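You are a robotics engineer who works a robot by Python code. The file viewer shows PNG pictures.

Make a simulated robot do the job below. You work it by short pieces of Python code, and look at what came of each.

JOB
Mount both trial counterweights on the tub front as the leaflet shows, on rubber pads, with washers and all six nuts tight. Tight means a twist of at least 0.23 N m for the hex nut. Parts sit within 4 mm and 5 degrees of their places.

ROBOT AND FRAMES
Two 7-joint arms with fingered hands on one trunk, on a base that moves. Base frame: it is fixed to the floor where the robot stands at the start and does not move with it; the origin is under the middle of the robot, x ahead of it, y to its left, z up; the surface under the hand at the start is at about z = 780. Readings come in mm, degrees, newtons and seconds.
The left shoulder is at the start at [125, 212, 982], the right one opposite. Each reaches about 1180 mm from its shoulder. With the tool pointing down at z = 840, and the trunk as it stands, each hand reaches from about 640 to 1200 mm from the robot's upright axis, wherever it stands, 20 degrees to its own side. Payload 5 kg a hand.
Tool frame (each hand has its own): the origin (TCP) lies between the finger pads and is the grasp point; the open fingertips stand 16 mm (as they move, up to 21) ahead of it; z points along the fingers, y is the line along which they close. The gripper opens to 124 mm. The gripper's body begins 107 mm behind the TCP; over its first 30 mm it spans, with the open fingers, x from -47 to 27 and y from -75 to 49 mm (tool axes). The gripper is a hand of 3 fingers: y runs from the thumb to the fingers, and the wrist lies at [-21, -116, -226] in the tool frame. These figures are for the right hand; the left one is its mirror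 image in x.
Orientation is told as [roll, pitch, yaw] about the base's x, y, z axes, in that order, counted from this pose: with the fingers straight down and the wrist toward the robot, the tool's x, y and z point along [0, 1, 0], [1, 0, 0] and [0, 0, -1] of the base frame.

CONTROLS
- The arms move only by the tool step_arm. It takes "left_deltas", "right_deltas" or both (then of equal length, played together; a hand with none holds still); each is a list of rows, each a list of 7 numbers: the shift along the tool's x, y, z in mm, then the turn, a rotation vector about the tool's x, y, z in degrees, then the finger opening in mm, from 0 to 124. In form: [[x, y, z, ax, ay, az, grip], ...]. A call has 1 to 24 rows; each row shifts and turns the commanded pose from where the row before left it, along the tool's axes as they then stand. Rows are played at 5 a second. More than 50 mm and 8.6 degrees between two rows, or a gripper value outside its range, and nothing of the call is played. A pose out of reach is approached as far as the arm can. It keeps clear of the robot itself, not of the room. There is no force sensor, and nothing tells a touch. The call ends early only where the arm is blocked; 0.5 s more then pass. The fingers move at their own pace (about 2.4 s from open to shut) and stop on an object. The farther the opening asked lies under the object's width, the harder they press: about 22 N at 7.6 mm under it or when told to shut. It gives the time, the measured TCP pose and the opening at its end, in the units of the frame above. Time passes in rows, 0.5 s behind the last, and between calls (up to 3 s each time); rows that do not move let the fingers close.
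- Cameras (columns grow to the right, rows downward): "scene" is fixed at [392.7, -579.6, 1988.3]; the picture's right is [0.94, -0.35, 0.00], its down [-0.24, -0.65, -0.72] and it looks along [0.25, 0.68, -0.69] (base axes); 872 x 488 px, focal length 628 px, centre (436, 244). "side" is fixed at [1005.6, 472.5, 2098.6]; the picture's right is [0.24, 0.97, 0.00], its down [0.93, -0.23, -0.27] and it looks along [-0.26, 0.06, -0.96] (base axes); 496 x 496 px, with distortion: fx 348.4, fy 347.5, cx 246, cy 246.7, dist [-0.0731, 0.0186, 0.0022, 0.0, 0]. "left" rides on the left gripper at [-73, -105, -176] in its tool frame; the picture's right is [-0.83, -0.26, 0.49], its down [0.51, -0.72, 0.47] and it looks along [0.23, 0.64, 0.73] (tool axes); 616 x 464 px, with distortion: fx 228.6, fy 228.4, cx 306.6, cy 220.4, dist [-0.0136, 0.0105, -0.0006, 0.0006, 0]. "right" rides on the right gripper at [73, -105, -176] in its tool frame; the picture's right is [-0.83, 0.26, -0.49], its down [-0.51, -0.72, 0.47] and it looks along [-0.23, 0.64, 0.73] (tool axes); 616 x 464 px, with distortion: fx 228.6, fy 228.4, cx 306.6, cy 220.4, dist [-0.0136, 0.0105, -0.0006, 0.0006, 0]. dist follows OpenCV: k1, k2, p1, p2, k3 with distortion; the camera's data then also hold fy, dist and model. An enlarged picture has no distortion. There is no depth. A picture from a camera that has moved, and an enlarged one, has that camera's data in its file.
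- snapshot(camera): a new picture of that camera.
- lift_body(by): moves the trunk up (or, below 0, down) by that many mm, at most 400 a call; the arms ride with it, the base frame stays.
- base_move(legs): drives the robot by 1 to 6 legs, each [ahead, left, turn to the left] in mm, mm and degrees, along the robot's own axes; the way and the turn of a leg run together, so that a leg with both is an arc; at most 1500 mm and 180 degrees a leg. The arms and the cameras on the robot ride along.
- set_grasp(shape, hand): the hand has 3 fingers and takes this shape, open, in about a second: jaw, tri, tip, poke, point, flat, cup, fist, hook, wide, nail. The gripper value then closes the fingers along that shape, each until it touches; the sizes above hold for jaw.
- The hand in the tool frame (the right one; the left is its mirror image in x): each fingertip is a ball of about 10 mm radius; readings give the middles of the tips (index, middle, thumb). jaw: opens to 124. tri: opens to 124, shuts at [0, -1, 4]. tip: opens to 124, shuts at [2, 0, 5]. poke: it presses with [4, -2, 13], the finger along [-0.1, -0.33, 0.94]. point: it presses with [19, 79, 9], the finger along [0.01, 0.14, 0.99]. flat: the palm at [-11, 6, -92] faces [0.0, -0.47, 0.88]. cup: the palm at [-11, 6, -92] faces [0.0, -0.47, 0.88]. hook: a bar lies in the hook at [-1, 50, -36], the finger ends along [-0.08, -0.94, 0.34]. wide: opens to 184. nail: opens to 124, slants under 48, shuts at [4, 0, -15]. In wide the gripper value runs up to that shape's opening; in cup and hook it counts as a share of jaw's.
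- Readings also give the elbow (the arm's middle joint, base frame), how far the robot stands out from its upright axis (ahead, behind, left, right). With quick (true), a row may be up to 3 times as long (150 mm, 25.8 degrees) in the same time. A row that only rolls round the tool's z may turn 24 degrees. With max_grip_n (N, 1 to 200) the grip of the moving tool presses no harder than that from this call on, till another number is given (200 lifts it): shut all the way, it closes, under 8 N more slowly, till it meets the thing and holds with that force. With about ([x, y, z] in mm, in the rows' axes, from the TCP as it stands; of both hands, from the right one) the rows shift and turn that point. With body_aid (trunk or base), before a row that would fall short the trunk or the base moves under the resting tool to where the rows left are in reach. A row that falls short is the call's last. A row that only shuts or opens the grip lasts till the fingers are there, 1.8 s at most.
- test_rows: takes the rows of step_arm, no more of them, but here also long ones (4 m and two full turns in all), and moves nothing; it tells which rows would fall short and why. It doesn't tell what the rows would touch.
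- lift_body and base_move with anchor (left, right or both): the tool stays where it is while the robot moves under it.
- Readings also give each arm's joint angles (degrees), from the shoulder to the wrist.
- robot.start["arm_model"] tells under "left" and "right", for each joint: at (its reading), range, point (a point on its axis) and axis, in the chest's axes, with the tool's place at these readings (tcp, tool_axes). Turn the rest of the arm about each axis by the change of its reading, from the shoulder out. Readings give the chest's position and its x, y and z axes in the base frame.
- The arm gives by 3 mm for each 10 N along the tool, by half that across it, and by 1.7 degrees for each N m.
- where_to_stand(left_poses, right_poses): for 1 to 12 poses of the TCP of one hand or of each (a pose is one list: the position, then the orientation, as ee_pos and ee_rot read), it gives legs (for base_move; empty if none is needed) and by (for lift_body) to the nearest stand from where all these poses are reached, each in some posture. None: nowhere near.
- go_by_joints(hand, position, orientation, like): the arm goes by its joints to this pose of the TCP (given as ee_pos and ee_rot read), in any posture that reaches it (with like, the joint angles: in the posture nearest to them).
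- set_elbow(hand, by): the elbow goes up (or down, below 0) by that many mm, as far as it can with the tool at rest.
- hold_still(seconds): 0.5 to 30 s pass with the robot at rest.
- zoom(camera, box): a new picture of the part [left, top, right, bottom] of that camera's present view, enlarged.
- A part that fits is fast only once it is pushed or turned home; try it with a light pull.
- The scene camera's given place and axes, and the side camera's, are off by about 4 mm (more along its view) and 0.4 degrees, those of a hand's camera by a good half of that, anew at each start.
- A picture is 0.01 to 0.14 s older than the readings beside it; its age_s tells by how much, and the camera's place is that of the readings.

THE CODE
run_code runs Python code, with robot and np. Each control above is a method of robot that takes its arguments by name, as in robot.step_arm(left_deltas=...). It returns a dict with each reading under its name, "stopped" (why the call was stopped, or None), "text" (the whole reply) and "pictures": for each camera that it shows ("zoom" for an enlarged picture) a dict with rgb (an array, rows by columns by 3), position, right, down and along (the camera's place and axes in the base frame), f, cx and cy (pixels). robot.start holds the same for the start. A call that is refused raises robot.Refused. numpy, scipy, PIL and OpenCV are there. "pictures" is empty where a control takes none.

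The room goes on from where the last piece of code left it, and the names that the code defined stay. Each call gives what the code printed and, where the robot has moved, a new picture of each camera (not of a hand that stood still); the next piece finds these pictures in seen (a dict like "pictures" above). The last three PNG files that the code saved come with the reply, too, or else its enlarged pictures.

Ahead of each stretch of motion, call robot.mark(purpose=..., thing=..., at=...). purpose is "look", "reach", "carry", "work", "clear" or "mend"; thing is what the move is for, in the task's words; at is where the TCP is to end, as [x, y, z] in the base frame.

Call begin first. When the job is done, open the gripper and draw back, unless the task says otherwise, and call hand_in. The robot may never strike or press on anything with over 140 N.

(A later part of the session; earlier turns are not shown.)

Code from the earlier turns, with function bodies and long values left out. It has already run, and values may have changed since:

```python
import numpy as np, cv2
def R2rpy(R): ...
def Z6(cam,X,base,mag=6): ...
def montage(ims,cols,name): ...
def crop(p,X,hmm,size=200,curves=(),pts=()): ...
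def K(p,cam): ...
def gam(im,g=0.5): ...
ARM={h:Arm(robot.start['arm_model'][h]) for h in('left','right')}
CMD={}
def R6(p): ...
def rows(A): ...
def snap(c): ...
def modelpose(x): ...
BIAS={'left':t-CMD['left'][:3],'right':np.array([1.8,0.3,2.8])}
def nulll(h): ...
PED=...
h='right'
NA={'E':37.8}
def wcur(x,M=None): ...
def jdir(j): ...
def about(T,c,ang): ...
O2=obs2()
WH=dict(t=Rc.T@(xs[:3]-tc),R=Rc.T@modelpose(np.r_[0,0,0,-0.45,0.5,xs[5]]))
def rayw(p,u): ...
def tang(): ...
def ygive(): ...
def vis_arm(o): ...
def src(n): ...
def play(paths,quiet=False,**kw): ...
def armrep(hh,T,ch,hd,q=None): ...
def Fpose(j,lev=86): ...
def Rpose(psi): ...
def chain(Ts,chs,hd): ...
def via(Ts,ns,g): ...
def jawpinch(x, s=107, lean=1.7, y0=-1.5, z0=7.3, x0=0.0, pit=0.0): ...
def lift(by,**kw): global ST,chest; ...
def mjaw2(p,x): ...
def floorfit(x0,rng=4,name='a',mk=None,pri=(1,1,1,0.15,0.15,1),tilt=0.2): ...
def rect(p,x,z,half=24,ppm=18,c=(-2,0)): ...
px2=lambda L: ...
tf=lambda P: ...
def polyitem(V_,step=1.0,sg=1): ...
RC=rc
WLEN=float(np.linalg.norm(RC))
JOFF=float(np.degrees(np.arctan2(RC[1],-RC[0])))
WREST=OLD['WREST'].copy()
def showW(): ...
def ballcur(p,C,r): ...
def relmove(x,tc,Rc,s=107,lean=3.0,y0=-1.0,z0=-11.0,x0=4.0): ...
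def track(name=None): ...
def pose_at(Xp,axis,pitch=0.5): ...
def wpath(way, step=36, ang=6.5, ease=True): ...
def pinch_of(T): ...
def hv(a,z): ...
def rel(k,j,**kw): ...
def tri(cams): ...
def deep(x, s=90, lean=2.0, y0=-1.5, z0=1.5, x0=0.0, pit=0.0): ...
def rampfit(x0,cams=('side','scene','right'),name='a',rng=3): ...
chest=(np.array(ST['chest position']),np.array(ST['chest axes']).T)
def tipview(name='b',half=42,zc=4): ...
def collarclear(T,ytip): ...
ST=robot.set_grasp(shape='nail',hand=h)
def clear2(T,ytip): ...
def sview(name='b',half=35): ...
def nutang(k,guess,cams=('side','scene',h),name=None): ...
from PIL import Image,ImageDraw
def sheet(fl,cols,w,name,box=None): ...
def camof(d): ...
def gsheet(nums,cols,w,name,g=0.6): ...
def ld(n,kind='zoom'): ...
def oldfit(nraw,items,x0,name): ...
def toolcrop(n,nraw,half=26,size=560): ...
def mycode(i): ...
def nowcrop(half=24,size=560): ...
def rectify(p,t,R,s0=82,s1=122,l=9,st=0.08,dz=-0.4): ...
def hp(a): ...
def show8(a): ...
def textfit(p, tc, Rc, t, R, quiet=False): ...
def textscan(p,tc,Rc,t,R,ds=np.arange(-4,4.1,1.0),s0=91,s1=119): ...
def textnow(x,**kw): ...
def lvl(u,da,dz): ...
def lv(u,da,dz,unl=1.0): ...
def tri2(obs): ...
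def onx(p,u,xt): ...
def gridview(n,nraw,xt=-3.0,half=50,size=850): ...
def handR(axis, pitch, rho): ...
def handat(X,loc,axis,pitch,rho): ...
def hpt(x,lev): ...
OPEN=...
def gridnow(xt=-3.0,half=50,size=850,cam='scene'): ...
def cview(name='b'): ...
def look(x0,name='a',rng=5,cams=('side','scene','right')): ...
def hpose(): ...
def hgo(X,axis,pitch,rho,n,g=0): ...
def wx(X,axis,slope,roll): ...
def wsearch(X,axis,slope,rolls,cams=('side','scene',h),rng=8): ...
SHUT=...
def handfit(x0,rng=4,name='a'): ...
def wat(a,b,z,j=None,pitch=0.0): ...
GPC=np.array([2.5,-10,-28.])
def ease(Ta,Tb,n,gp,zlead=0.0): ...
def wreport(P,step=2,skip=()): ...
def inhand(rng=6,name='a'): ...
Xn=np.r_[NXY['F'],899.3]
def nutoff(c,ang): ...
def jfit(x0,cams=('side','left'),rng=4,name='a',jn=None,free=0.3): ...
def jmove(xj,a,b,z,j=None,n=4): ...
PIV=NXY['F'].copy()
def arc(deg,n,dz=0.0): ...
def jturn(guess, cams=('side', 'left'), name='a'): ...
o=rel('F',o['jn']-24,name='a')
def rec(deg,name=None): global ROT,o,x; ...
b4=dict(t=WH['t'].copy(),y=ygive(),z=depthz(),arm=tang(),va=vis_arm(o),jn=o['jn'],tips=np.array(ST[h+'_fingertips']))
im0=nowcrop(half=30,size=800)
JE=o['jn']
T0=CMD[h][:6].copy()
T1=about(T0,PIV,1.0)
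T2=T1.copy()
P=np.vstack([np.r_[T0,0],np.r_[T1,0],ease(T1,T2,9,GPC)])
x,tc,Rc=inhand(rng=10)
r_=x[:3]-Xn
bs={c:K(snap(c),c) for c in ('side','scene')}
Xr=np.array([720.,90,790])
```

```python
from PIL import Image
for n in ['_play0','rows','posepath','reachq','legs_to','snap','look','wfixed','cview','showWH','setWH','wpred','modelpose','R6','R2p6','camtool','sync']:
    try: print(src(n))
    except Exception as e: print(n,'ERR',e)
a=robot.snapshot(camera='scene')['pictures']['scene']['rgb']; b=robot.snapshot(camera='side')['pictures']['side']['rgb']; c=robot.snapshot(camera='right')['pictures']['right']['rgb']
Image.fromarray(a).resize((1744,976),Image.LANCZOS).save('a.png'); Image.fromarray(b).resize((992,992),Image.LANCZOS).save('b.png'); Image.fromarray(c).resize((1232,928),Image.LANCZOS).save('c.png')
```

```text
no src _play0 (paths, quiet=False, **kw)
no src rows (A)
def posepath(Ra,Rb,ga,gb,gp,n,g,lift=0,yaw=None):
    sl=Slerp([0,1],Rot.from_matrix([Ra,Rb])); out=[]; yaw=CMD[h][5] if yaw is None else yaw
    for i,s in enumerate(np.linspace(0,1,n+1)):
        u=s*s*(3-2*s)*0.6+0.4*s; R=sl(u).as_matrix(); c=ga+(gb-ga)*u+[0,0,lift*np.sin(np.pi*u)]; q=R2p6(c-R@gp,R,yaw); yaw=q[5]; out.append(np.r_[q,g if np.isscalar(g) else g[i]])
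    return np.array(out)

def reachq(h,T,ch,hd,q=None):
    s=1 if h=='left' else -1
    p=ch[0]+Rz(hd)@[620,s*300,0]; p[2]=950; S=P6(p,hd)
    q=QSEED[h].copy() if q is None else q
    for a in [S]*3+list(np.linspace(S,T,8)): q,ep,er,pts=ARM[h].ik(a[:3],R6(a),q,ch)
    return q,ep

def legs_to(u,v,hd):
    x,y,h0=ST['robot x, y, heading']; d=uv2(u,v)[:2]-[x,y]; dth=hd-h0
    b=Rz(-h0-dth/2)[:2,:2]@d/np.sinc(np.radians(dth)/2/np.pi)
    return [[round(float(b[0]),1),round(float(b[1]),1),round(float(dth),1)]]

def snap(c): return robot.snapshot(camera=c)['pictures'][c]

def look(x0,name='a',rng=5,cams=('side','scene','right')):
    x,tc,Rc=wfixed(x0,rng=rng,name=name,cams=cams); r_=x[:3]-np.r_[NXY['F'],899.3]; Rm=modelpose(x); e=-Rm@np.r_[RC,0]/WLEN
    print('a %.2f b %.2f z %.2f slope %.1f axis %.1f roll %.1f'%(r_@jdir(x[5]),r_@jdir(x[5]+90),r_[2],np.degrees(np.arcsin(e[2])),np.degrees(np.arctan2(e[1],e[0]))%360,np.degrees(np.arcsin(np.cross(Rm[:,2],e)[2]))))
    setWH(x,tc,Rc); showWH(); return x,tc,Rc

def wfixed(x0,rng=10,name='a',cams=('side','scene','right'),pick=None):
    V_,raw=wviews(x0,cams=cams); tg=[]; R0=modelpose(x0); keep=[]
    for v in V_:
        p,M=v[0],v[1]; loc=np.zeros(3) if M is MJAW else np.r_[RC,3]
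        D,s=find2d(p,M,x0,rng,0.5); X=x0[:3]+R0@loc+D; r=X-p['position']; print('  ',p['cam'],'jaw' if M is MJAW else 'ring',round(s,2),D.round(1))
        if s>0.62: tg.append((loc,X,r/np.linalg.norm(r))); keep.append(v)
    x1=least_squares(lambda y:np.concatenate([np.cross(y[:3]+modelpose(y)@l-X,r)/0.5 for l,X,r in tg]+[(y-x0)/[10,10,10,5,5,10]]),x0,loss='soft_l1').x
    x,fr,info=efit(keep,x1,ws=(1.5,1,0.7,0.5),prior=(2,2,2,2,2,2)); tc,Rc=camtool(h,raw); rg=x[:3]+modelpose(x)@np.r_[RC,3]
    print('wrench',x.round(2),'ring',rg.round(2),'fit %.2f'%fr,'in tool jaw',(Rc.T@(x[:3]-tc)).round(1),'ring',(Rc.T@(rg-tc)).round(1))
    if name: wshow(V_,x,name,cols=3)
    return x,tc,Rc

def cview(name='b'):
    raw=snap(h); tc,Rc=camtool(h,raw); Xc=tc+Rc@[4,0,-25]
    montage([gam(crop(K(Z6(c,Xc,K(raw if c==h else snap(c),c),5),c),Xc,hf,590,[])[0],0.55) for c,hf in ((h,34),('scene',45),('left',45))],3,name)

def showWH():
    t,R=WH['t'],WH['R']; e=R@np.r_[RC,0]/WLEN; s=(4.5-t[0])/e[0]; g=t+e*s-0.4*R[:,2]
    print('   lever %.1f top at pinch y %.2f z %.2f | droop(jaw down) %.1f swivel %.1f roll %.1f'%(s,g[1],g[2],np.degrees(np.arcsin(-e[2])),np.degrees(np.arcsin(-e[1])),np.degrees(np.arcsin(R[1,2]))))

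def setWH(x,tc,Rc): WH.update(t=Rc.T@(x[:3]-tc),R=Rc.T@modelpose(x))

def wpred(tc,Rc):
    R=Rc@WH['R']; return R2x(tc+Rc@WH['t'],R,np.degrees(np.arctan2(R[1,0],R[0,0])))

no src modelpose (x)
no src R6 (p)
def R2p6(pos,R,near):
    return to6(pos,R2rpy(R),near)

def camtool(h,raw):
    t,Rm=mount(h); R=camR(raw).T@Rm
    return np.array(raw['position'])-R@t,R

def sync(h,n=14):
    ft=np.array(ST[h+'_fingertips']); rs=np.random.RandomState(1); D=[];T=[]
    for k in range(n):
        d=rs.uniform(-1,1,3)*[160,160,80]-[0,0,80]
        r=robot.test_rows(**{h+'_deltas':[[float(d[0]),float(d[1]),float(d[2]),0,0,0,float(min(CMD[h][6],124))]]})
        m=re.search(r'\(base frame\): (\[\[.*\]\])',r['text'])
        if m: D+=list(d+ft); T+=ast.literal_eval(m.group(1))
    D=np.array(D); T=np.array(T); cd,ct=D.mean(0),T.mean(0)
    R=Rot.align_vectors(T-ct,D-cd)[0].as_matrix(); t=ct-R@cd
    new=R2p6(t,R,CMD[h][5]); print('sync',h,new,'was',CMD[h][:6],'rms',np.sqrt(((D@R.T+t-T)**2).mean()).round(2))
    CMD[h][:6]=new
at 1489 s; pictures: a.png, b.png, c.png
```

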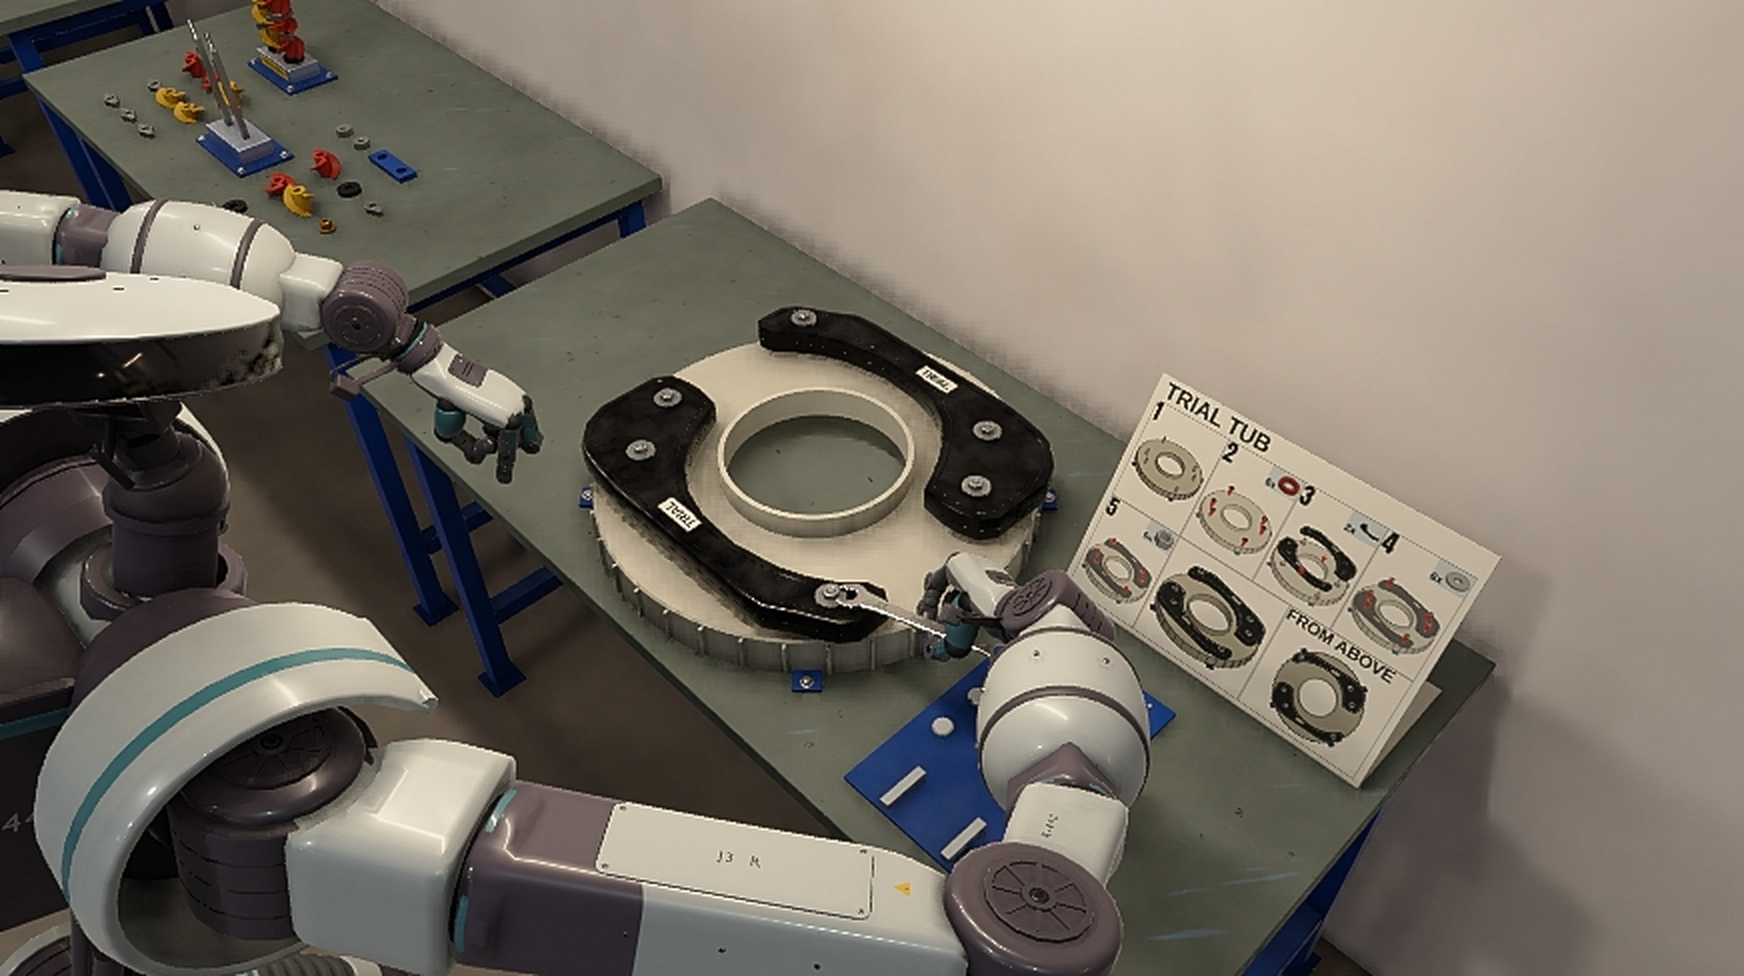

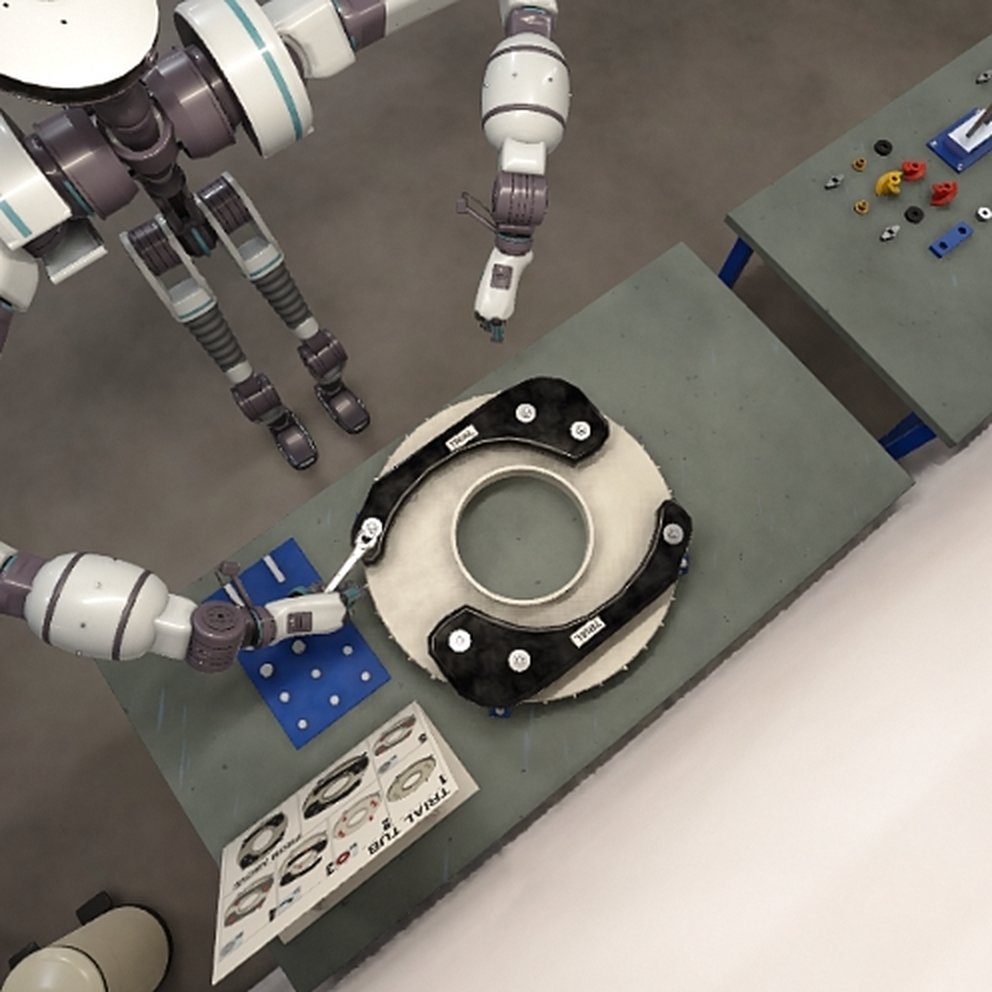

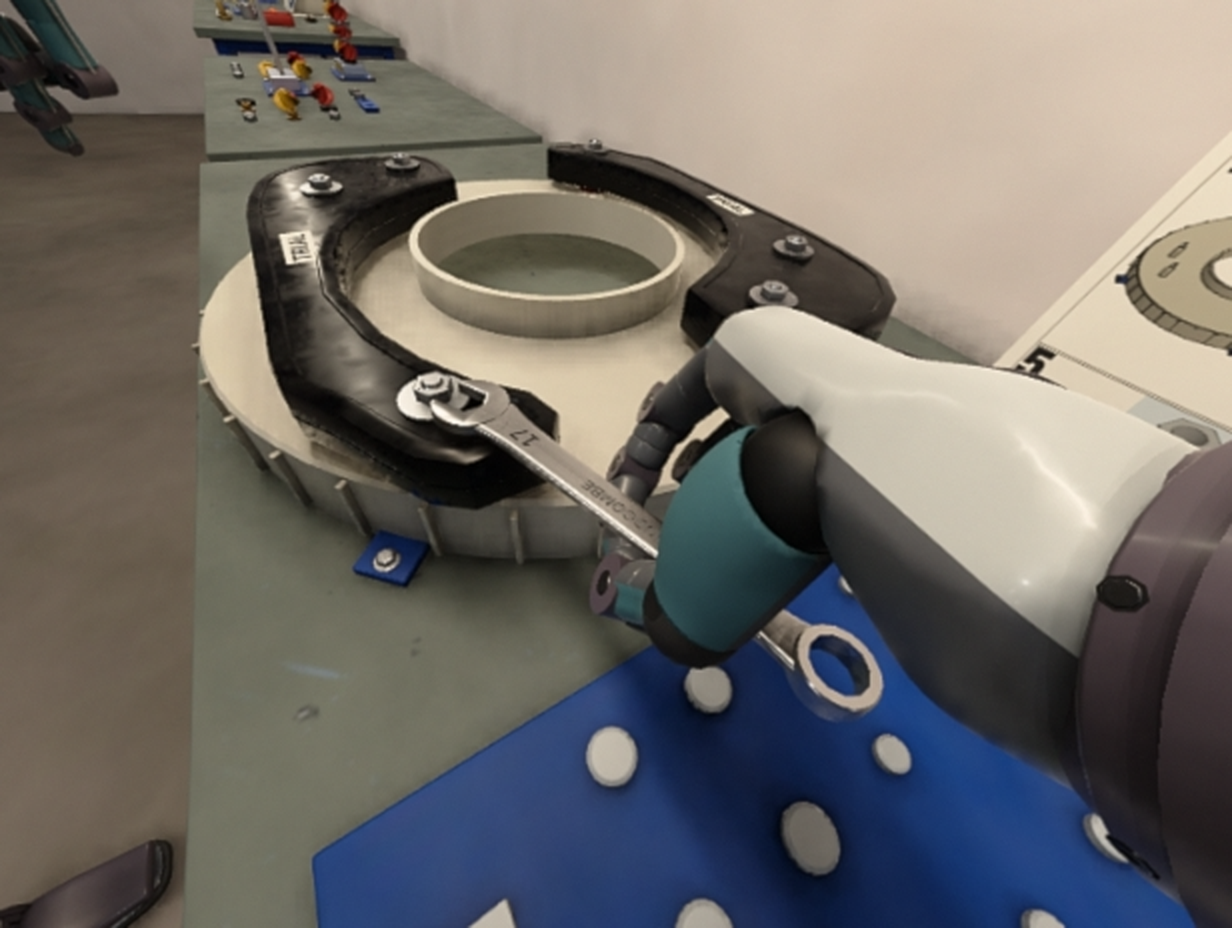

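```python
T0=CMD[h][:6].copy()
print(JOFF, WLEN, RC, BIAS[h], chest[0], ST['robot x, y, heading'])
R0w=R6(T0)@WH['R']; Xj0=T0[:3]+BIAS[h]+R6(T0)@WH['t']; print('jaw now',Xj0)
def tgt(ang,Xj):
    Q=about(T0,Xj0[:2],ang); Q[:3]+=np.array(Xj)-Xj0; return Q
for ang in (162.3,150,140,-197.7,-185):
    Q=tgt(ang,[745.8,-0.1,815]); print(ang,Q.round(1),'wrist',(Q[:3]+R6(Q)@[-21,-116,-226]).round(0))
    # path
    P=[]
    for s in np.linspace(0,1,25):
        A=about(T0,T0[:2],ang*s); A[:2]=T0[:2]+(Q[:2]-T0[:2])*s; A[2]=T0[2]+20 if s>0 else T0[2]
        if s==1: A=Q
        P.append(np.r_[A,0])
    P=np.array(P)
    tx=robot.test_rows(**{h+'_deltas':rows(P)})['text']; print(tx[:900]); print()
    print(robot.where_to_stand(right_poses=[list(map(float,np.r_[Q[:3],R2rpy(R6(Q))]))])['text'][:400])
```

```text
15.286592045727067 188.56954329050365 [-181.9    49.72] [-0.6  0.3  0.5] [  88.9  144.7 1292.4] [51.3, 128.8, 23.1]
jaw now [699.53 321.08 899.92]
162.3 [699.7  83.2 784.8 -20.7 -18.4 231. ] wrist [690. 262. 966.]
every row is in reach
right fingertips at the last pose, as now bent (base frame): [[699.0, 79.0, 801.0], [671.0, 117.0, 841.0], [701.0, 92.0, 800.0]]

legs: []
by: 0.0
150 [718.5  91.1 784.8 -24.2 -13.6 218.7] wrist [747. 268. 966.]
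every row is in reach
right fingertips at the last pose, as now bent (base frame): [[717.0, 87.0, 801.0], [697.0, 130.0, 841.0], [722.0, 100.0, 800.0]]

legs: []
by: 0.0
140 [734.7  94.5 784.8 -26.2  -9.2 208.7] wrist [793. 263. 966.]
every row is in reach
right fingertips at the last pose, as now bent (base frame): [[732.0, 91.0, 801.0], [721.0, 136.0, 841.0], [740.0, 102.0, 800.0]]

legs: []
by: -100.0
-197.7 [ 699.7   83.2  784.8  -20.7  -18.4 -129. ] wrist [690. 262. 966.]
every row is in reach
right fingertips at the last pose, as now bent (base frame): [[699.0, 79.0, 801.0], [671.0, 117.0, 841.0], [701.0, 92.0, 800.0]]

legs: []
by: 0.0
-185 [ 682.5   71.   784.8  -16.2  -22.5 -116.3] wrist [633. 243. 966.]
every row is in reach
right fingertips at the last pose, as now bent (base frame): [[682.0, 67.0, 801.0], [647.0, 98.0, 841.0], [682.0, 80.0, 800.0]]

legs: []
by: 0.0
at 1489 s; pictures: scene, side
```

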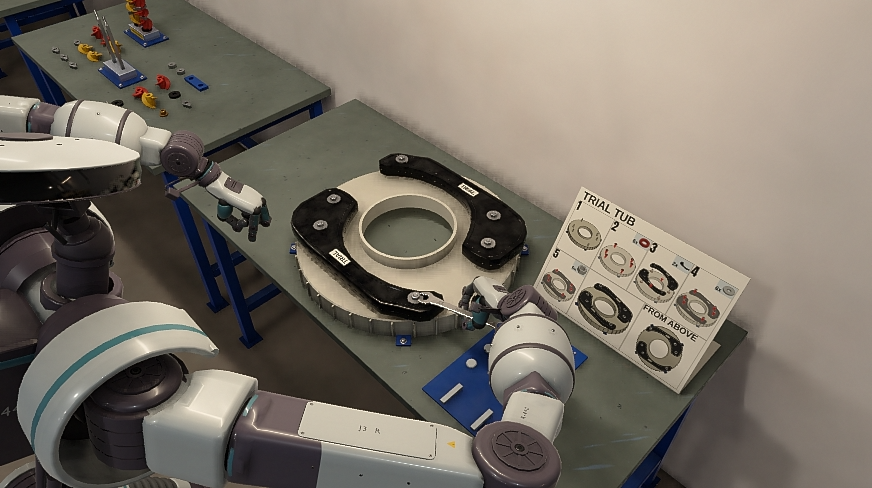

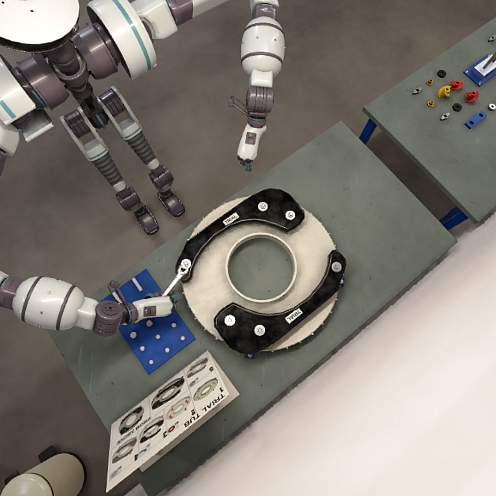

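```python
print(SHUT); print(list(O2.keys()))
import inspect
print([k for k in dir(ARM[h]) if not k.startswith('_')])
q0=np.array(ST['right_joint_angles'] if 'right_joint_angles' in ST else [98,54,-97.7,90.9,125.9,-36.6,-25.8]); print(ST.keys())
def mkpath(ang,Xj,n=24,zup=20):
    Q=tgt(ang,Xj); P=[]
    for s in np.linspace(0,1,n+1):
        A=about(T0,T0[:2],ang*s); A[:2]=T0[:2]+(Q[:2]-T0[:2])*s; A[2]=T0[2]+zup
        P.append(np.r_[A,0])
    for z in np.linspace(T0[2]+zup,Q[2],4)[1:]:
        A=Q.copy(); A[2]=z; P.append(np.r_[A,0])
    return np.array(P)
for ang in (162.3,-197.7):
    P=mkpath(ang,[745.8,-0.1,815]); q=q0.copy()
    for A in P:
        for _ in range(2): q,ep,er,pts=ARM[h].ik(A[:3],R6(A),q,chest,it=12,null=nulll(h),gain=0.6)
        cam=A[:3]+R6(A)@[73,-105,-176]
        print(A[:6].round(0),q.round(0),round(ep,1),'elbow',np.array(pts[3]).round(0),'cam',cam.round(0))
    print()
```

```text
50, 12), (-16, 27, -39, 13), (-18, 42, -95, 15), (-10, -45, -90, 28)]
['tub', 'leaf', 'near', 'far', 'p0', 'p1', 'p2', 'p5', 'd0', 'd1', 'd2', 'd3', 'qn1', 'qn2', 'qn4', 'qn5', 'r1_0', 'r1_1', 'r1_2', 'r1_3', 'r1_4', 'r1_5', 'r1_6', 'r1_7', 'collar', 'nutA', 'nutB', 'nutC', 'nutD', 'nutE', 'nutF']
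['R', 'at', 'ax', 'fk', 'ik', 'pt', 'rng', 'tcp']
dict_keys(['stopped', 'text', 't', 'left_ee_pos', 'left_ee_rot', 'left_grip_width', 'left_shape', 'left_fingertips', 'left_joint angles', 'left_elbow', 'right_ee_pos', 'right_ee_rot', 'right_grip_width', 'right_shape', 'right_fingertips', 'right_joint angles', 'right_elbow', "right joints allow a turn about the tool's z of", 'trunk travel left (down, up)', 'robot x, y, heading', 'stands out', 'chest position', 'chest axes', 'pictures'])
[769. 256. 890.  14.  24.  69.] [100.  55. -98.  92. 126. -38. -24.] 0.0 elbow [ 607. -266. 1211.] cam [ 738.  139. 1071.]
[766. 249. 890.  11.  25.  75.] [ 99.  53. -95.  89. 129. -44. -32.] 0.0 elbow [ 610. -258. 1204.] cam [ 749.  130. 1071.]
[763. 241. 890.   8.  26.  82.] [ 98.  52. -94.  86. 131. -51. -39.] 0.0 elbow [ 614. -248. 1199.] cam [ 761.  121. 1071.]
[760. 234. 890.   5.  27.  89.] [ 98.  51. -93.  83. 132. -57. -45.] 0.0 elbow [ 619. -237. 1196.] cam [ 772.  115. 1071.]
[757. 227. 890.   2.  28.  96.] [ 98.  49. -93.  81. 133. -63. -50.] 0.0 elbow [ 624. -224. 1193.] cam [ 783.  110. 1071.]
[754. 220. 890.  -1.  28. 102.] [ 98.  47. -92.  78. 134. -69. -55.] 0.0 elbow [ 628. -211. 1192.] cam [ 794.  106. 1071.]
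[752. 213. 890.  -5.  27. 109.] [ 98.  46. -93.  76. 133. -75. -59.] 0.0 elbow [ 633. -198. 1191.] cam [ 804.  105. 1071.]
[749. 205. 890.  -8.  27. 116.] [ 98.  44. -93.  74. 133. -80. -64.] 0.0 elbow [ 638. -185. 1191.] cam [ 814.  104. 1071.]
[746. 198. 890. -11.  25. 123.] [ 99.  42. -93.  72. 132. -85. -68.] 0.0 elbow [ 641. -172. 1191.] cam [ 822.  105. 1071.]
[743. 191. 890. -14.  24. 130.] [100.  41. -95.  71. 131. -89. -73.] 0.0 elbow [ 645. -159. 1193.] cam [ 830.  108. 1071.]
[740. 184. 890. -17.  22. 136.] [101.  40. -97.  71. 131. -93. -77.] 0.0 elbow [ 650. -147. 1201.] cam [ 836.  112. 1071.]
[737. 177. 890. -19.  20. 143.] [ 104.   38. -102.   71.  132.  -95.  -83.] 0.0 elbow [ 655. -135. 1215.] cam [ 841.  116. 1071.]
[734. 169. 890. -21.  18. 150.] [ 107.   36. -108.   71.  133.  -96.  -89.] 0.0 elbow [ 660. -121. 1233.] cam [ 844.  122. 1071.]
[731. 162. 890. -23.  15. 157.] [ 111.   35. -115.   72.  135.  -97.  -95.] 0.0 elbow [ 664. -106. 1255.] cam [ 846.  128. 1071.]
[728. 155. 890. -25.  12. 163.] [ 114.   33. -121.   73.  136.  -97. -101.] 0.0 elbow [ 666.  -90. 1276.] cam [ 847.  134. 1071.]
[726. 148. 890. -26.   9. 170.] [ 116.   31. -124.   75.  134.  -97. -105.] 0.0 elbow [ 667.  -80. 1288.] cam [ 846.  141. 1071.]
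[723. 141. 890. -27.   6. 177.] [ 117.   31. -126.   77.  132.  -98. -109.] 0.0 elbow [ 668.  -75. 1295.] cam [ 843.  148. 1071.]
[720. 134. 890. -28.   3. 184.] [ 118.   30. -127.   80.  128.  -99. -112.] 0.0 elbow [ 668.  -72. 1302.] cam [ 838.  155. 1071.]
[717. 126. 890. -28.  -0. 190.] [ 119.   30. -128.   82.  125. -100. -116.] 0.0 elbow [ 667.  -71. 1308.] cam [ 832.  162. 1071.]
[714. 119. 890. -27.  -4. 197.] [ 120.   30. -128.   86.  121. -100. -119.] 0.0 elbow [ 667.  -71. 1313.] cam [ 824.  168. 1071.]
[711. 112. 890. -27.  -7. 204.] [ 120.   30. -129.   89.  117. -100. -122.] 0.0 elbow [ 667.  -72. 1319.] cam [ 815.  173. 1071.]
[708. 105. 890. -26. -10. 211.] [ 121.   30. -130.   93.  113. -101. -125.] 0.0 elbow [ 666.  -75. 1324.] cam [ 804.  178. 1071.]
[705.  98. 890. -24. -13. 217.] [ 122.   31. -130.   96.  109. -101. -127.] 0.0 elbow [ 665.  -80. 1328.] cam [ 792.  181. 1071.]
[703.  90. 890. -23. -16. 224.] [ 122.   31. -131.  100.  104. -101. -130.] 0.0 elbow [ 664.  -86. 1332.] cam [ 778.  184. 1071.]
[700.  83. 890. -21. -18. 231.] [ 123.   32. -131.  104.  100. -101. -132.] 0.0 elbow [ 663.  -93. 1335.] cam [ 764.  185. 1071.]
[700.  83. 855. -21. -18. 231.] [ 119.   32. -131.  102.   97. -100. -132.] 0.0 elbow [ 666.  -89. 1306.] cam [ 764.  185. 1036.]
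[700.  83. 820. -21. -18. 231.] [ 115.   31. -130.   99.   95.  -99. -132.] 0.0 elbow [ 667.  -84. 1277.] cam [ 764.  185. 1001.]
[700.  83. 785. -21. -18. 231.] [ 111.   31. -129.   96.   92.  -99. -132.] 0.0 elbow [ 666.  -79. 1249.] cam [764. 185. 966.]

[769. 256. 890.  14.  24.  69.] [100.  55. -98.  92. 126. -38. -24.] 0.0 elbow [ 607. -266. 1211.] cam [ 738.  139. 1071.]
[766. 249. 890.  17.  22.  60.] [ 103.   57. -102.   97.  119.  -29.  -13.] 0.0 elbow [ 599. -285. 1226.] cam [ 719.  138. 1071.]
[763. 241. 890.  20.  19.  52.] [ 108.   59. -110.  102.  109.  -21.    4.] 0.0 elbow [ 594. -298. 1250.] cam [ 701.  138. 1071.]
[760. 234. 890.  23.  16.  44.] [ 116.   60. -121.  107.   85.  -14.   36.] 0.0 elbow [ 593. -302. 1280.] cam [ 684.  141. 1071.]
[757. 227. 890.  25.  12.  36.] [ 116.   61. -122.  111.   50.  -16.   74.] 0.0 elbow [ 585. -314. 1280.] cam [ 669.  146. 1071.]
[754. 220. 890.  26.   9.  27.] [ 106.   65. -110.  115.   38.  -26.   87.] 0.0 elbow [ 567. -336. 1244.] cam [ 655.  152. 1071.]
[752. 213. 890.  27.   5.  19.] [ 100.   66. -104.  119.   29.  -35.   98.] 0.0 elbow [ 557. -345. 1227.] cam [ 643.  160. 1071.]
[749. 205. 890.  28.   1.  11.] [  97.   66. -101.  122.   23.  -44.  108.] 0.0 elbow [ 553. -347. 1216.] cam [ 634.  169. 1071.]
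[746. 198. 890.  28.  -3.   3.] [ 95.  66. -99. 124.  19. -53. 116.] 0.0 elbow [ 554. -345. 1207.] cam [ 627.  178. 1071.]
[743. 191. 890.  27.  -7.  -5.] [ 93.  64. -98. 126.  16. -62. 123.] 0.0 elbow [ 557. -338. 1199.] cam [ 623.  188. 1071.]
[740. 184. 890.  26. -11. -14.] [ 92.  63. -97. 128.  16. -71. 130.] 0.0 elbow [ 563. -328. 1190.] cam [ 621.  199. 1071.]
[737. 177. 890.  24. -14. -22.] [ 91.  61. -96. 129.  16. -80. 136.] 0.0 elbow [ 570. -315. 1181.] cam [ 621.  208. 1071.]
[734. 169. 890.  21. -18. -30.] [ 90.  58. -95. 129.  17. -89. 142.] 0.0 elbow [ 579. -299. 1172.] cam [ 624.  217. 1071.]
[731. 162. 890.  19. -21. -38.] [ 90.  56. -95. 129.  19. -97. 148.] 0.0 elbow [ 587. -282. 1164.] cam [ 629.  225. 1071.]
[728. 155. 890.  15. -23. -47.] [  89.   53.  -94.  128.   21. -105.  154.] 0.0 elbow [ 594. -264. 1154.] cam [ 636.  232. 1071.]
[726. 148. 890.  12. -25. -55.] [  87.   51.  -91.  127.   24. -111.  159.] 0.0 elbow [ 598. -248. 1141.] cam [ 645.  238. 1071.]
[723. 141. 890.   8. -26. -63.] [  82.   52.  -84.  125.   25. -111.  159.] 15.4 elbow [ 584. -262. 1123.] cam [ 656.  241. 1071.]
[720. 134. 890.   4. -27. -71.] [  76.   53.  -77.  124.   25. -111.  159.] 30.9 elbow [ 568. -274. 1104.] cam [ 668.  242. 1071.]
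[717. 126. 890.   0. -28. -80.] [  72.   54.  -71.  122.   26. -111.  159.] 46.5 elbow [ 555. -283. 1088.] cam [ 682.  241. 1071.]
[714. 119. 890.  -3. -28. -88.] [  67.   54.  -65.  121.   26. -111.  159.] 62.3 elbow [ 542. -290. 1074.] cam [ 696.  238. 1071.]
[711. 112. 890.  -7. -27. -96.] [  56.   52.  -53.  120.   21. -111.  159.] 77.1 elbow [ 508. -298. 1033.] cam [ 710.  232. 1071.]
[ 708.  105.  890.  -11.  -25. -104.] [  45.   48.  -42.  120.   14. -111.  159.] 91.6 elbow [ 464. -294.  982.] cam [ 724.  224. 1071.]
[ 705.   98.  890.  -15.  -24. -113.] [  47.   48.  -42.  117.   16. -111.  159.] 108.9 elbow [ 471. -291.  987.] cam [ 738.  213. 1071.]
[ 703.   90.  890.  -18.  -21. -121.] [  36.   42.  -30.  118.    7. -111.  159.] 118.3 elbow [ 417. -282.  937.] cam [ 752.  200. 1071.]
[ 700.   83.  890.  -21.  -18. -129.] [  37.   42.  -30.  115.    8. -111.  159.] 134.9 elbow [ 423. -280.  939.] cam [ 764.  185. 1071.]
[ 700.   83.  855.  -21.  -18. -129.] [  36.   40.  -30.  113.    6. -111.  159.] 126.4 elbow [ 412. -268.  924.] cam [ 764.  185. 1036.]
[ 700.   83.  820.  -21.  -18. -129.] [  35.   40.  -30.  112.    6. -111.  159.] 117.9 elbow [ 404. -271.  922.] cam [ 764.  185. 1001.]
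[ 700.   83.  785.  -21.  -18. -129.] [  33.   40.  -30.  111.    6. -111.  159.] 112.3 elbow [ 396. -275.  919.] cam [764. 185. 966.]
at 1489 s; pictures: none, as the robot has not moved
```

```python
T1=T0.copy(); T1[:2]-=6*jdir(146.9); T1[2]+=13
robot.mark(purpose='carry',thing='wrench',at=[700,83,785])
P=ease(T0,T1,6,np.zeros(3)); play({h:P})
x,tc,Rc=inhand(6,'a')
```

```text
Traceback (most recent call last):
  File "code655", line 1, in <module>
    T1=T0.copy(); T1[:2]-=6*jdir(146.9); T1[2]+=13
                  ^^^^^^^^^^^^^^^^^^^^^
ValueError: operands could not be broadcast together with shapes (2,) (3,) (2,)
at 1489 s; pictures: none, as the robot has not moved
```

```python
T1=T0.copy(); T1[:3]-=6*jdir(146.9); T1[2]+=13
robot.mark(purpose='carry',thing='wrench',at=[700,83,785])
P=ease(T0,T1,6,np.zeros(3)); play({h:P})
x,tc,Rc=inhand(6,'a')
```

```text
t 1490.9 right at [774.2  253.7  882.9   14.2   23.79  68.45] err [ 0.38  1.2   0.2   0.04 -0.04 -0.22] grip 0.0 tips [[9.9, 5.0, -14.4], [-12.1, -2.7, -71.5], [2.8, -7.4, -17.2]] q [98.8, 54.3, -97.0, 90.9, 125.8, -37.9, -25.1] elbow [607.4, -263.9, 1205.8]
hand fit 0.94 [0.93, 1.0] [-0.53 -0.53 -1.68 -0.19 -0.94  0.33]
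hand fit 0.93 [0.93, 1.0] [-0.02 -0.   -0.   -0.04  0.01 -0.02]
   lever 110.2 top at pinch y -11.64 z -32.27 | droop(jaw down) 27.5 swivel 25.2 roll 8.6
   world: jaw [704.5 320.  909.9] dir 147.3 slope -1.0 roll 4.4 in hand [90.3 35.3 18.2]
at 1491 s; pictures: scene, right, side, a.png
```

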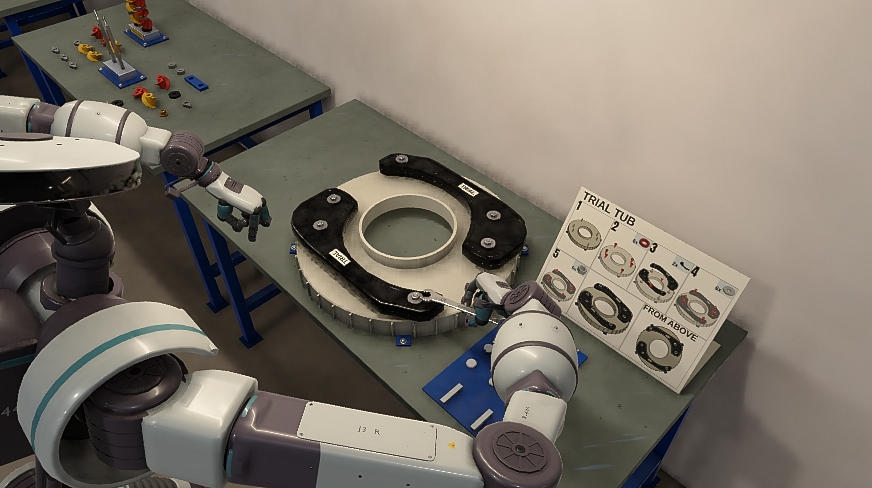

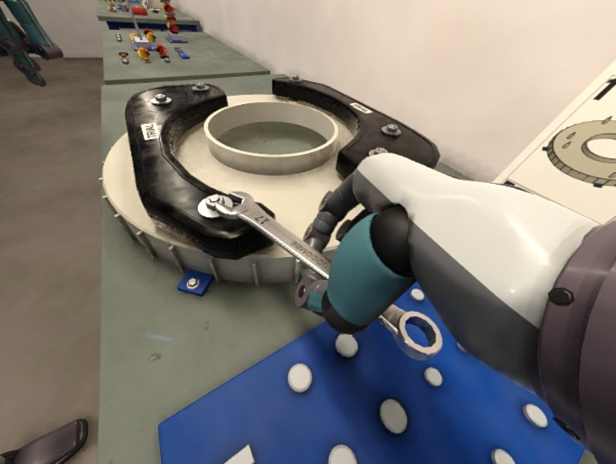

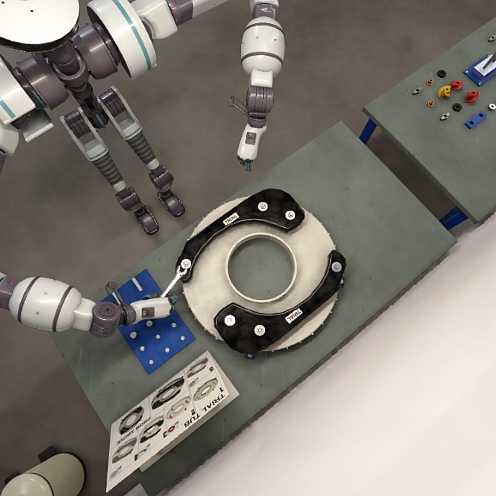

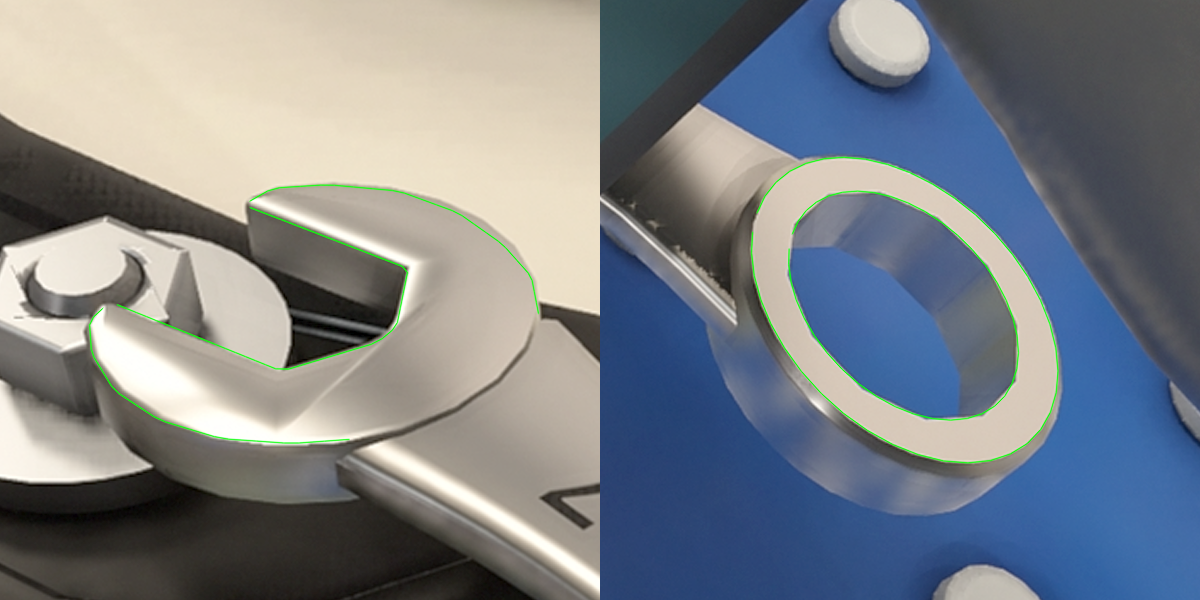

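```python
names=[k for k,v in list(globals().items()) if not k.startswith('_') and k.isupper()]
print(names)
import re
hits=[]
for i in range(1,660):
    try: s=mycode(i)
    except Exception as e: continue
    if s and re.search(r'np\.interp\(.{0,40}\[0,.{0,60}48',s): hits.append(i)
print(hits)
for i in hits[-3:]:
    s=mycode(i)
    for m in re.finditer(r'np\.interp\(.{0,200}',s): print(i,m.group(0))
print(SHUT); print(OPEN)
```

```text
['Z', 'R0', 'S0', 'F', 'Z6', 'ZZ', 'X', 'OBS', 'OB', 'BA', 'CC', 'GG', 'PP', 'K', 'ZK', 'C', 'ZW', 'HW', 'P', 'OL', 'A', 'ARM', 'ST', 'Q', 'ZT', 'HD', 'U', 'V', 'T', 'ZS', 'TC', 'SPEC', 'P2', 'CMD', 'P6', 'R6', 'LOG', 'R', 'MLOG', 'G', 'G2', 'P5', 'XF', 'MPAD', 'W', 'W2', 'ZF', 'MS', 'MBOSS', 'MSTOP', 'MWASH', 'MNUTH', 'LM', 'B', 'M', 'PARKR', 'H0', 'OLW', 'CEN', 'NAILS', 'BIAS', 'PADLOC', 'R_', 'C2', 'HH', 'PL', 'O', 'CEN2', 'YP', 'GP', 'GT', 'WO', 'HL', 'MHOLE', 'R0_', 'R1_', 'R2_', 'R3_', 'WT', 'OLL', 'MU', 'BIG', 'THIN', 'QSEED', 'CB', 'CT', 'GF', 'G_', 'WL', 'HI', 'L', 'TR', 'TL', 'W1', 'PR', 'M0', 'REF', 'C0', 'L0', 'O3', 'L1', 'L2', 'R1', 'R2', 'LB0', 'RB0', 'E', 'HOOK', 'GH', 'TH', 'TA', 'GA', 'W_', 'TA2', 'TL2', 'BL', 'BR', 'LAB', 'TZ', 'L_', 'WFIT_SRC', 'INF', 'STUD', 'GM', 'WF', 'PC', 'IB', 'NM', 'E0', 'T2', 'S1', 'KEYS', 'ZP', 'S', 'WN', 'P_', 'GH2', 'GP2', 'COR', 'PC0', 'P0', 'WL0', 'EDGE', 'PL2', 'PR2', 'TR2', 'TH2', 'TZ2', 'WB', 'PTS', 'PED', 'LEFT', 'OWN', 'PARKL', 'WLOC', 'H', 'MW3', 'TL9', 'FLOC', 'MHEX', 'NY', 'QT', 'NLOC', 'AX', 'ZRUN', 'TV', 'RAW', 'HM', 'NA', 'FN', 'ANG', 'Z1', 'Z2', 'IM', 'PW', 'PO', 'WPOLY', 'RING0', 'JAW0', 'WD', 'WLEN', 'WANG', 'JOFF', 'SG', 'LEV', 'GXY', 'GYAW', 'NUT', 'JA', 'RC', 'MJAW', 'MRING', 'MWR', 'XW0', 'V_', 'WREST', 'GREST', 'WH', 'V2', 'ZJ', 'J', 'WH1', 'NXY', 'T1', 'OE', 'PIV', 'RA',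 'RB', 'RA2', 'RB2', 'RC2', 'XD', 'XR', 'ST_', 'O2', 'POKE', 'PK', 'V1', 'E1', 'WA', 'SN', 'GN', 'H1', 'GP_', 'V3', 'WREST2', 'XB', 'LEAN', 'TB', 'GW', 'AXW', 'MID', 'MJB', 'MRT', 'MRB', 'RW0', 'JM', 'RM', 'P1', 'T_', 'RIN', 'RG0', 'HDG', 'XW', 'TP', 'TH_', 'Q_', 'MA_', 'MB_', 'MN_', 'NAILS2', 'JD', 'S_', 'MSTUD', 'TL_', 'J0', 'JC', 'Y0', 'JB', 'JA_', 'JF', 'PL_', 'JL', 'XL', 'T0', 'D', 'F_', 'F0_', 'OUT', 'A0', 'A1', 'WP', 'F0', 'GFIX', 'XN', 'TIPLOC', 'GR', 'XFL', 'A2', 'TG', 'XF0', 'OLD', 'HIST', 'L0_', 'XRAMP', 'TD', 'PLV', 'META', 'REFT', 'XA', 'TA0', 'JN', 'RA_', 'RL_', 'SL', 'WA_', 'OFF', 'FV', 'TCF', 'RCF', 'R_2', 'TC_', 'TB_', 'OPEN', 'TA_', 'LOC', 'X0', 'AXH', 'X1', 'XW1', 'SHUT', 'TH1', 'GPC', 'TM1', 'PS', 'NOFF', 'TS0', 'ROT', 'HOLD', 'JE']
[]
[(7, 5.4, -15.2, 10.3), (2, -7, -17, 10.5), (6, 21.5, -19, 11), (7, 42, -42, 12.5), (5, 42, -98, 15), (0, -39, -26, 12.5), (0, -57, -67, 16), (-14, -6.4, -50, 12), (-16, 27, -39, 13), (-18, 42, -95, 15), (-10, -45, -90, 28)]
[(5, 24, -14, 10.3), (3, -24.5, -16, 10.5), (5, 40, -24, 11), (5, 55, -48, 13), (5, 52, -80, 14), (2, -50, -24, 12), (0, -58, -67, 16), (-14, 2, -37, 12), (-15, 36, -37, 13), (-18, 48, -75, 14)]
at 1491 s; pictures: none, as the robot has not moved
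```

```python
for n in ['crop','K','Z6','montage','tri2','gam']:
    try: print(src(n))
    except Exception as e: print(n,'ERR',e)
ring=WREST[:3]+modelpose(WREST)@np.r_[RC,3]; ax=(WREST[:3]-ring); ax[2]=0; ax/=np.linalg.norm(ax); nrm=np.r_[-ax[1],ax[0],0]; print(ring,ax,nrm)
Xc=np.r_[(ring+95*ax)[:2],794.4]
p=K(Z6('scene',Xc,K(snap('scene'),'scene'),5),'scene')
im=crop(p,Xc,90,1000,[np.r_[(ring+s*ax+l*nrm)[:2],794.4] for s in (45,55,135,145) for l in (-27.5,27.5)])[0]
Image.fromarray(np.asarray(im)).save('a.png')
print(PED)
```

```text
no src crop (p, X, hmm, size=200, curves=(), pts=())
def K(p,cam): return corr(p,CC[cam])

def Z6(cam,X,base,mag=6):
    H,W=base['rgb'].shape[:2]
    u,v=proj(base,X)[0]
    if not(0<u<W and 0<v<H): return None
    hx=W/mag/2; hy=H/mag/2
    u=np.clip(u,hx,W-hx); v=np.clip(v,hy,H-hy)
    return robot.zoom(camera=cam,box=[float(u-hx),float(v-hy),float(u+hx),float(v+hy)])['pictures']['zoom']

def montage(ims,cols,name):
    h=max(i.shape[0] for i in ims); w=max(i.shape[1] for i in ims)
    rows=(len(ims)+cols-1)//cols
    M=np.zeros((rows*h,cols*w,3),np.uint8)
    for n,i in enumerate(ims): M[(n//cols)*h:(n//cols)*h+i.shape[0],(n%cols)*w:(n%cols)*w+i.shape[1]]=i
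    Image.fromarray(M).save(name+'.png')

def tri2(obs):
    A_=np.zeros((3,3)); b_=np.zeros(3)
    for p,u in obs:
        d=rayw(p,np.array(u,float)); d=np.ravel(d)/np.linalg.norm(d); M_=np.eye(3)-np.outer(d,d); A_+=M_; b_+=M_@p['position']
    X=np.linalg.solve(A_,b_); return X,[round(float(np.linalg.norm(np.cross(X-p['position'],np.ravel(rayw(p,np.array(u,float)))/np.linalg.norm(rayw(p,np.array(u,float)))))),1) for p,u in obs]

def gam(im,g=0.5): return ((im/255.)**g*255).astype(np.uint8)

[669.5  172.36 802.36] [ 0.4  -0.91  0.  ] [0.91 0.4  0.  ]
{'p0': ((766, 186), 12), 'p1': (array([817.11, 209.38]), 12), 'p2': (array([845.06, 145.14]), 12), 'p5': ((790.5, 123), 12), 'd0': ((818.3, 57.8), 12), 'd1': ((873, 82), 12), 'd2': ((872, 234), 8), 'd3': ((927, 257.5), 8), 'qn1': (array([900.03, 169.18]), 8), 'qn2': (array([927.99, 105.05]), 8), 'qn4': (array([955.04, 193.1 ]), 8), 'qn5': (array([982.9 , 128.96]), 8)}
at 1491 s; pictures: a.png
```

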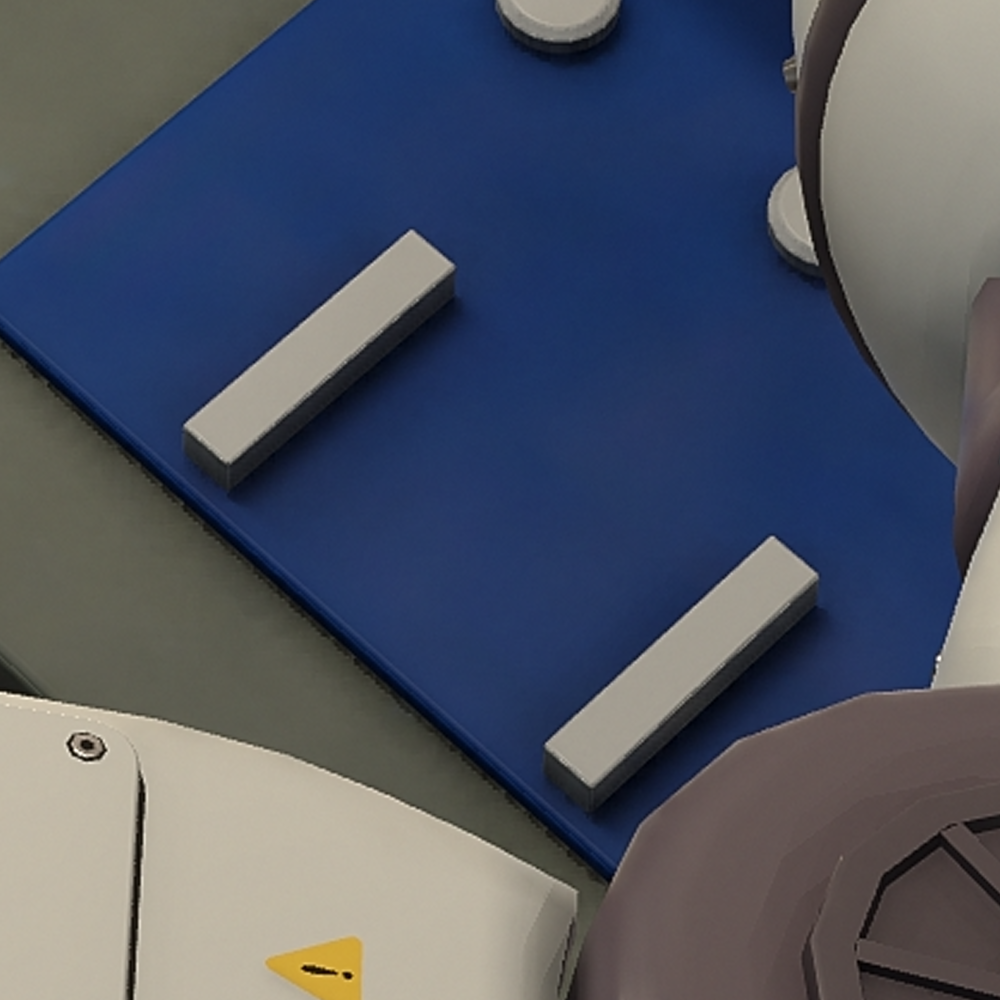

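```python
res=crop(p,Xc,90,1000); print(type(res),len(res),res[1] if not callable(res[1]) else 'fn')
def pick(uv,z):
    f=res[1]
    if callable(f): u=np.array(f(*uv)) 
    else:
        u=np.array(f[:2])+np.array(uv)*f[2] if len(f)==3 else None
    d=np.ravel(rayw(p,u)); return p['position']+d*(z-p['position'][2])/d[2]
try:
    for uv in [(412,229),(455,267),(229,463),(183,428),(771,535),(819,576),(592,790),(544,753)]:
        X=pick(uv,794.4); print(X.round(1),'along %.1f lat %.1f'%((X-ring)@ax,(X-ring)@nrm))
except Exception as e: print('ERR',e)
```

```text
<class 'tuple'> 2 (np.float64(435.9871018115779), np.float64(243.8623516833503), np.float64(2.394976005962866))
[ 964.4 -263.7  794.4] along 518.1 lat 93.1
[ 979.9 -305.4  794.4] along 562.5 lat 90.5
[ 716.2 -368.7  794.4] along 513.7 lat -176.3
[ 693.9 -333.3  794.4] along 472.3 lat -182.4
[1082.8 -560.5  794.4] along 837.4 lat 81.3
[1096.  -593.9  794.4] along 873.3 lat 79.9
[ 850.  -632.8  794.4] along 809.3 lat -160.8
[ 832.2 -604.9  794.4] along 776.6 lat -165.8
at 1491 s; pictures: none, as the robot has not moved
```

```python
def pick(uv,z):
    f=res[1]; u=np.array(f[:2])+(np.array(uv)-499.5)*(2*90*f[2]/1000)
    d=np.ravel(rayw(p,u)); return p['position']+d*(z-p['position'][2])/d[2]
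for uv in [(412,229),(455,267),(229,463),(183,428),(771,535),(819,576),(592,790),(544,753)]:
    X=pick(uv,794.4); print(X.round(1),'along %.1f lat %.1f'%((X-ring)@ax,(X-ring)@nrm))
for uv in [(230,492),(593,814)]:
    X=pick(uv,785.4); print('foot',X.round(1),'along %.1f lat %.1f'%((X-ring)@ax,(X-ring)@nrm))
print(R6(CMD[h][:6]).round(3))
```

```text
[715.1 145.8 794.4] along 42.7 lat 30.9
[719.5 135.  794.4] along 54.4 lat 30.6
[663.8 110.6 794.4] along 54.1 lat -30.2
[658.5 120.7 794.4] along 42.8 lat -31.0
[752.   60.7 794.4] along 135.5 lat 30.2
[756.7  49.7 794.4] along 147.4 lat 30.1
[700.5  24.7 794.4] along 147.5 lat -31.4
[695.3  34.6 794.4] along 136.4 lat -32.2
foot [663.8 110.  785.4] along 54.7 lat -30.5
foot [701.1  24.8 785.4] along 147.7 lat -30.8
[[-0.83  0.38 -0.4 ]
 [ 0.31  0.92  0.24]
 [ 0.46  0.08 -0.89]]
at 1491 s; pictures: none, as the robot has not moved
```

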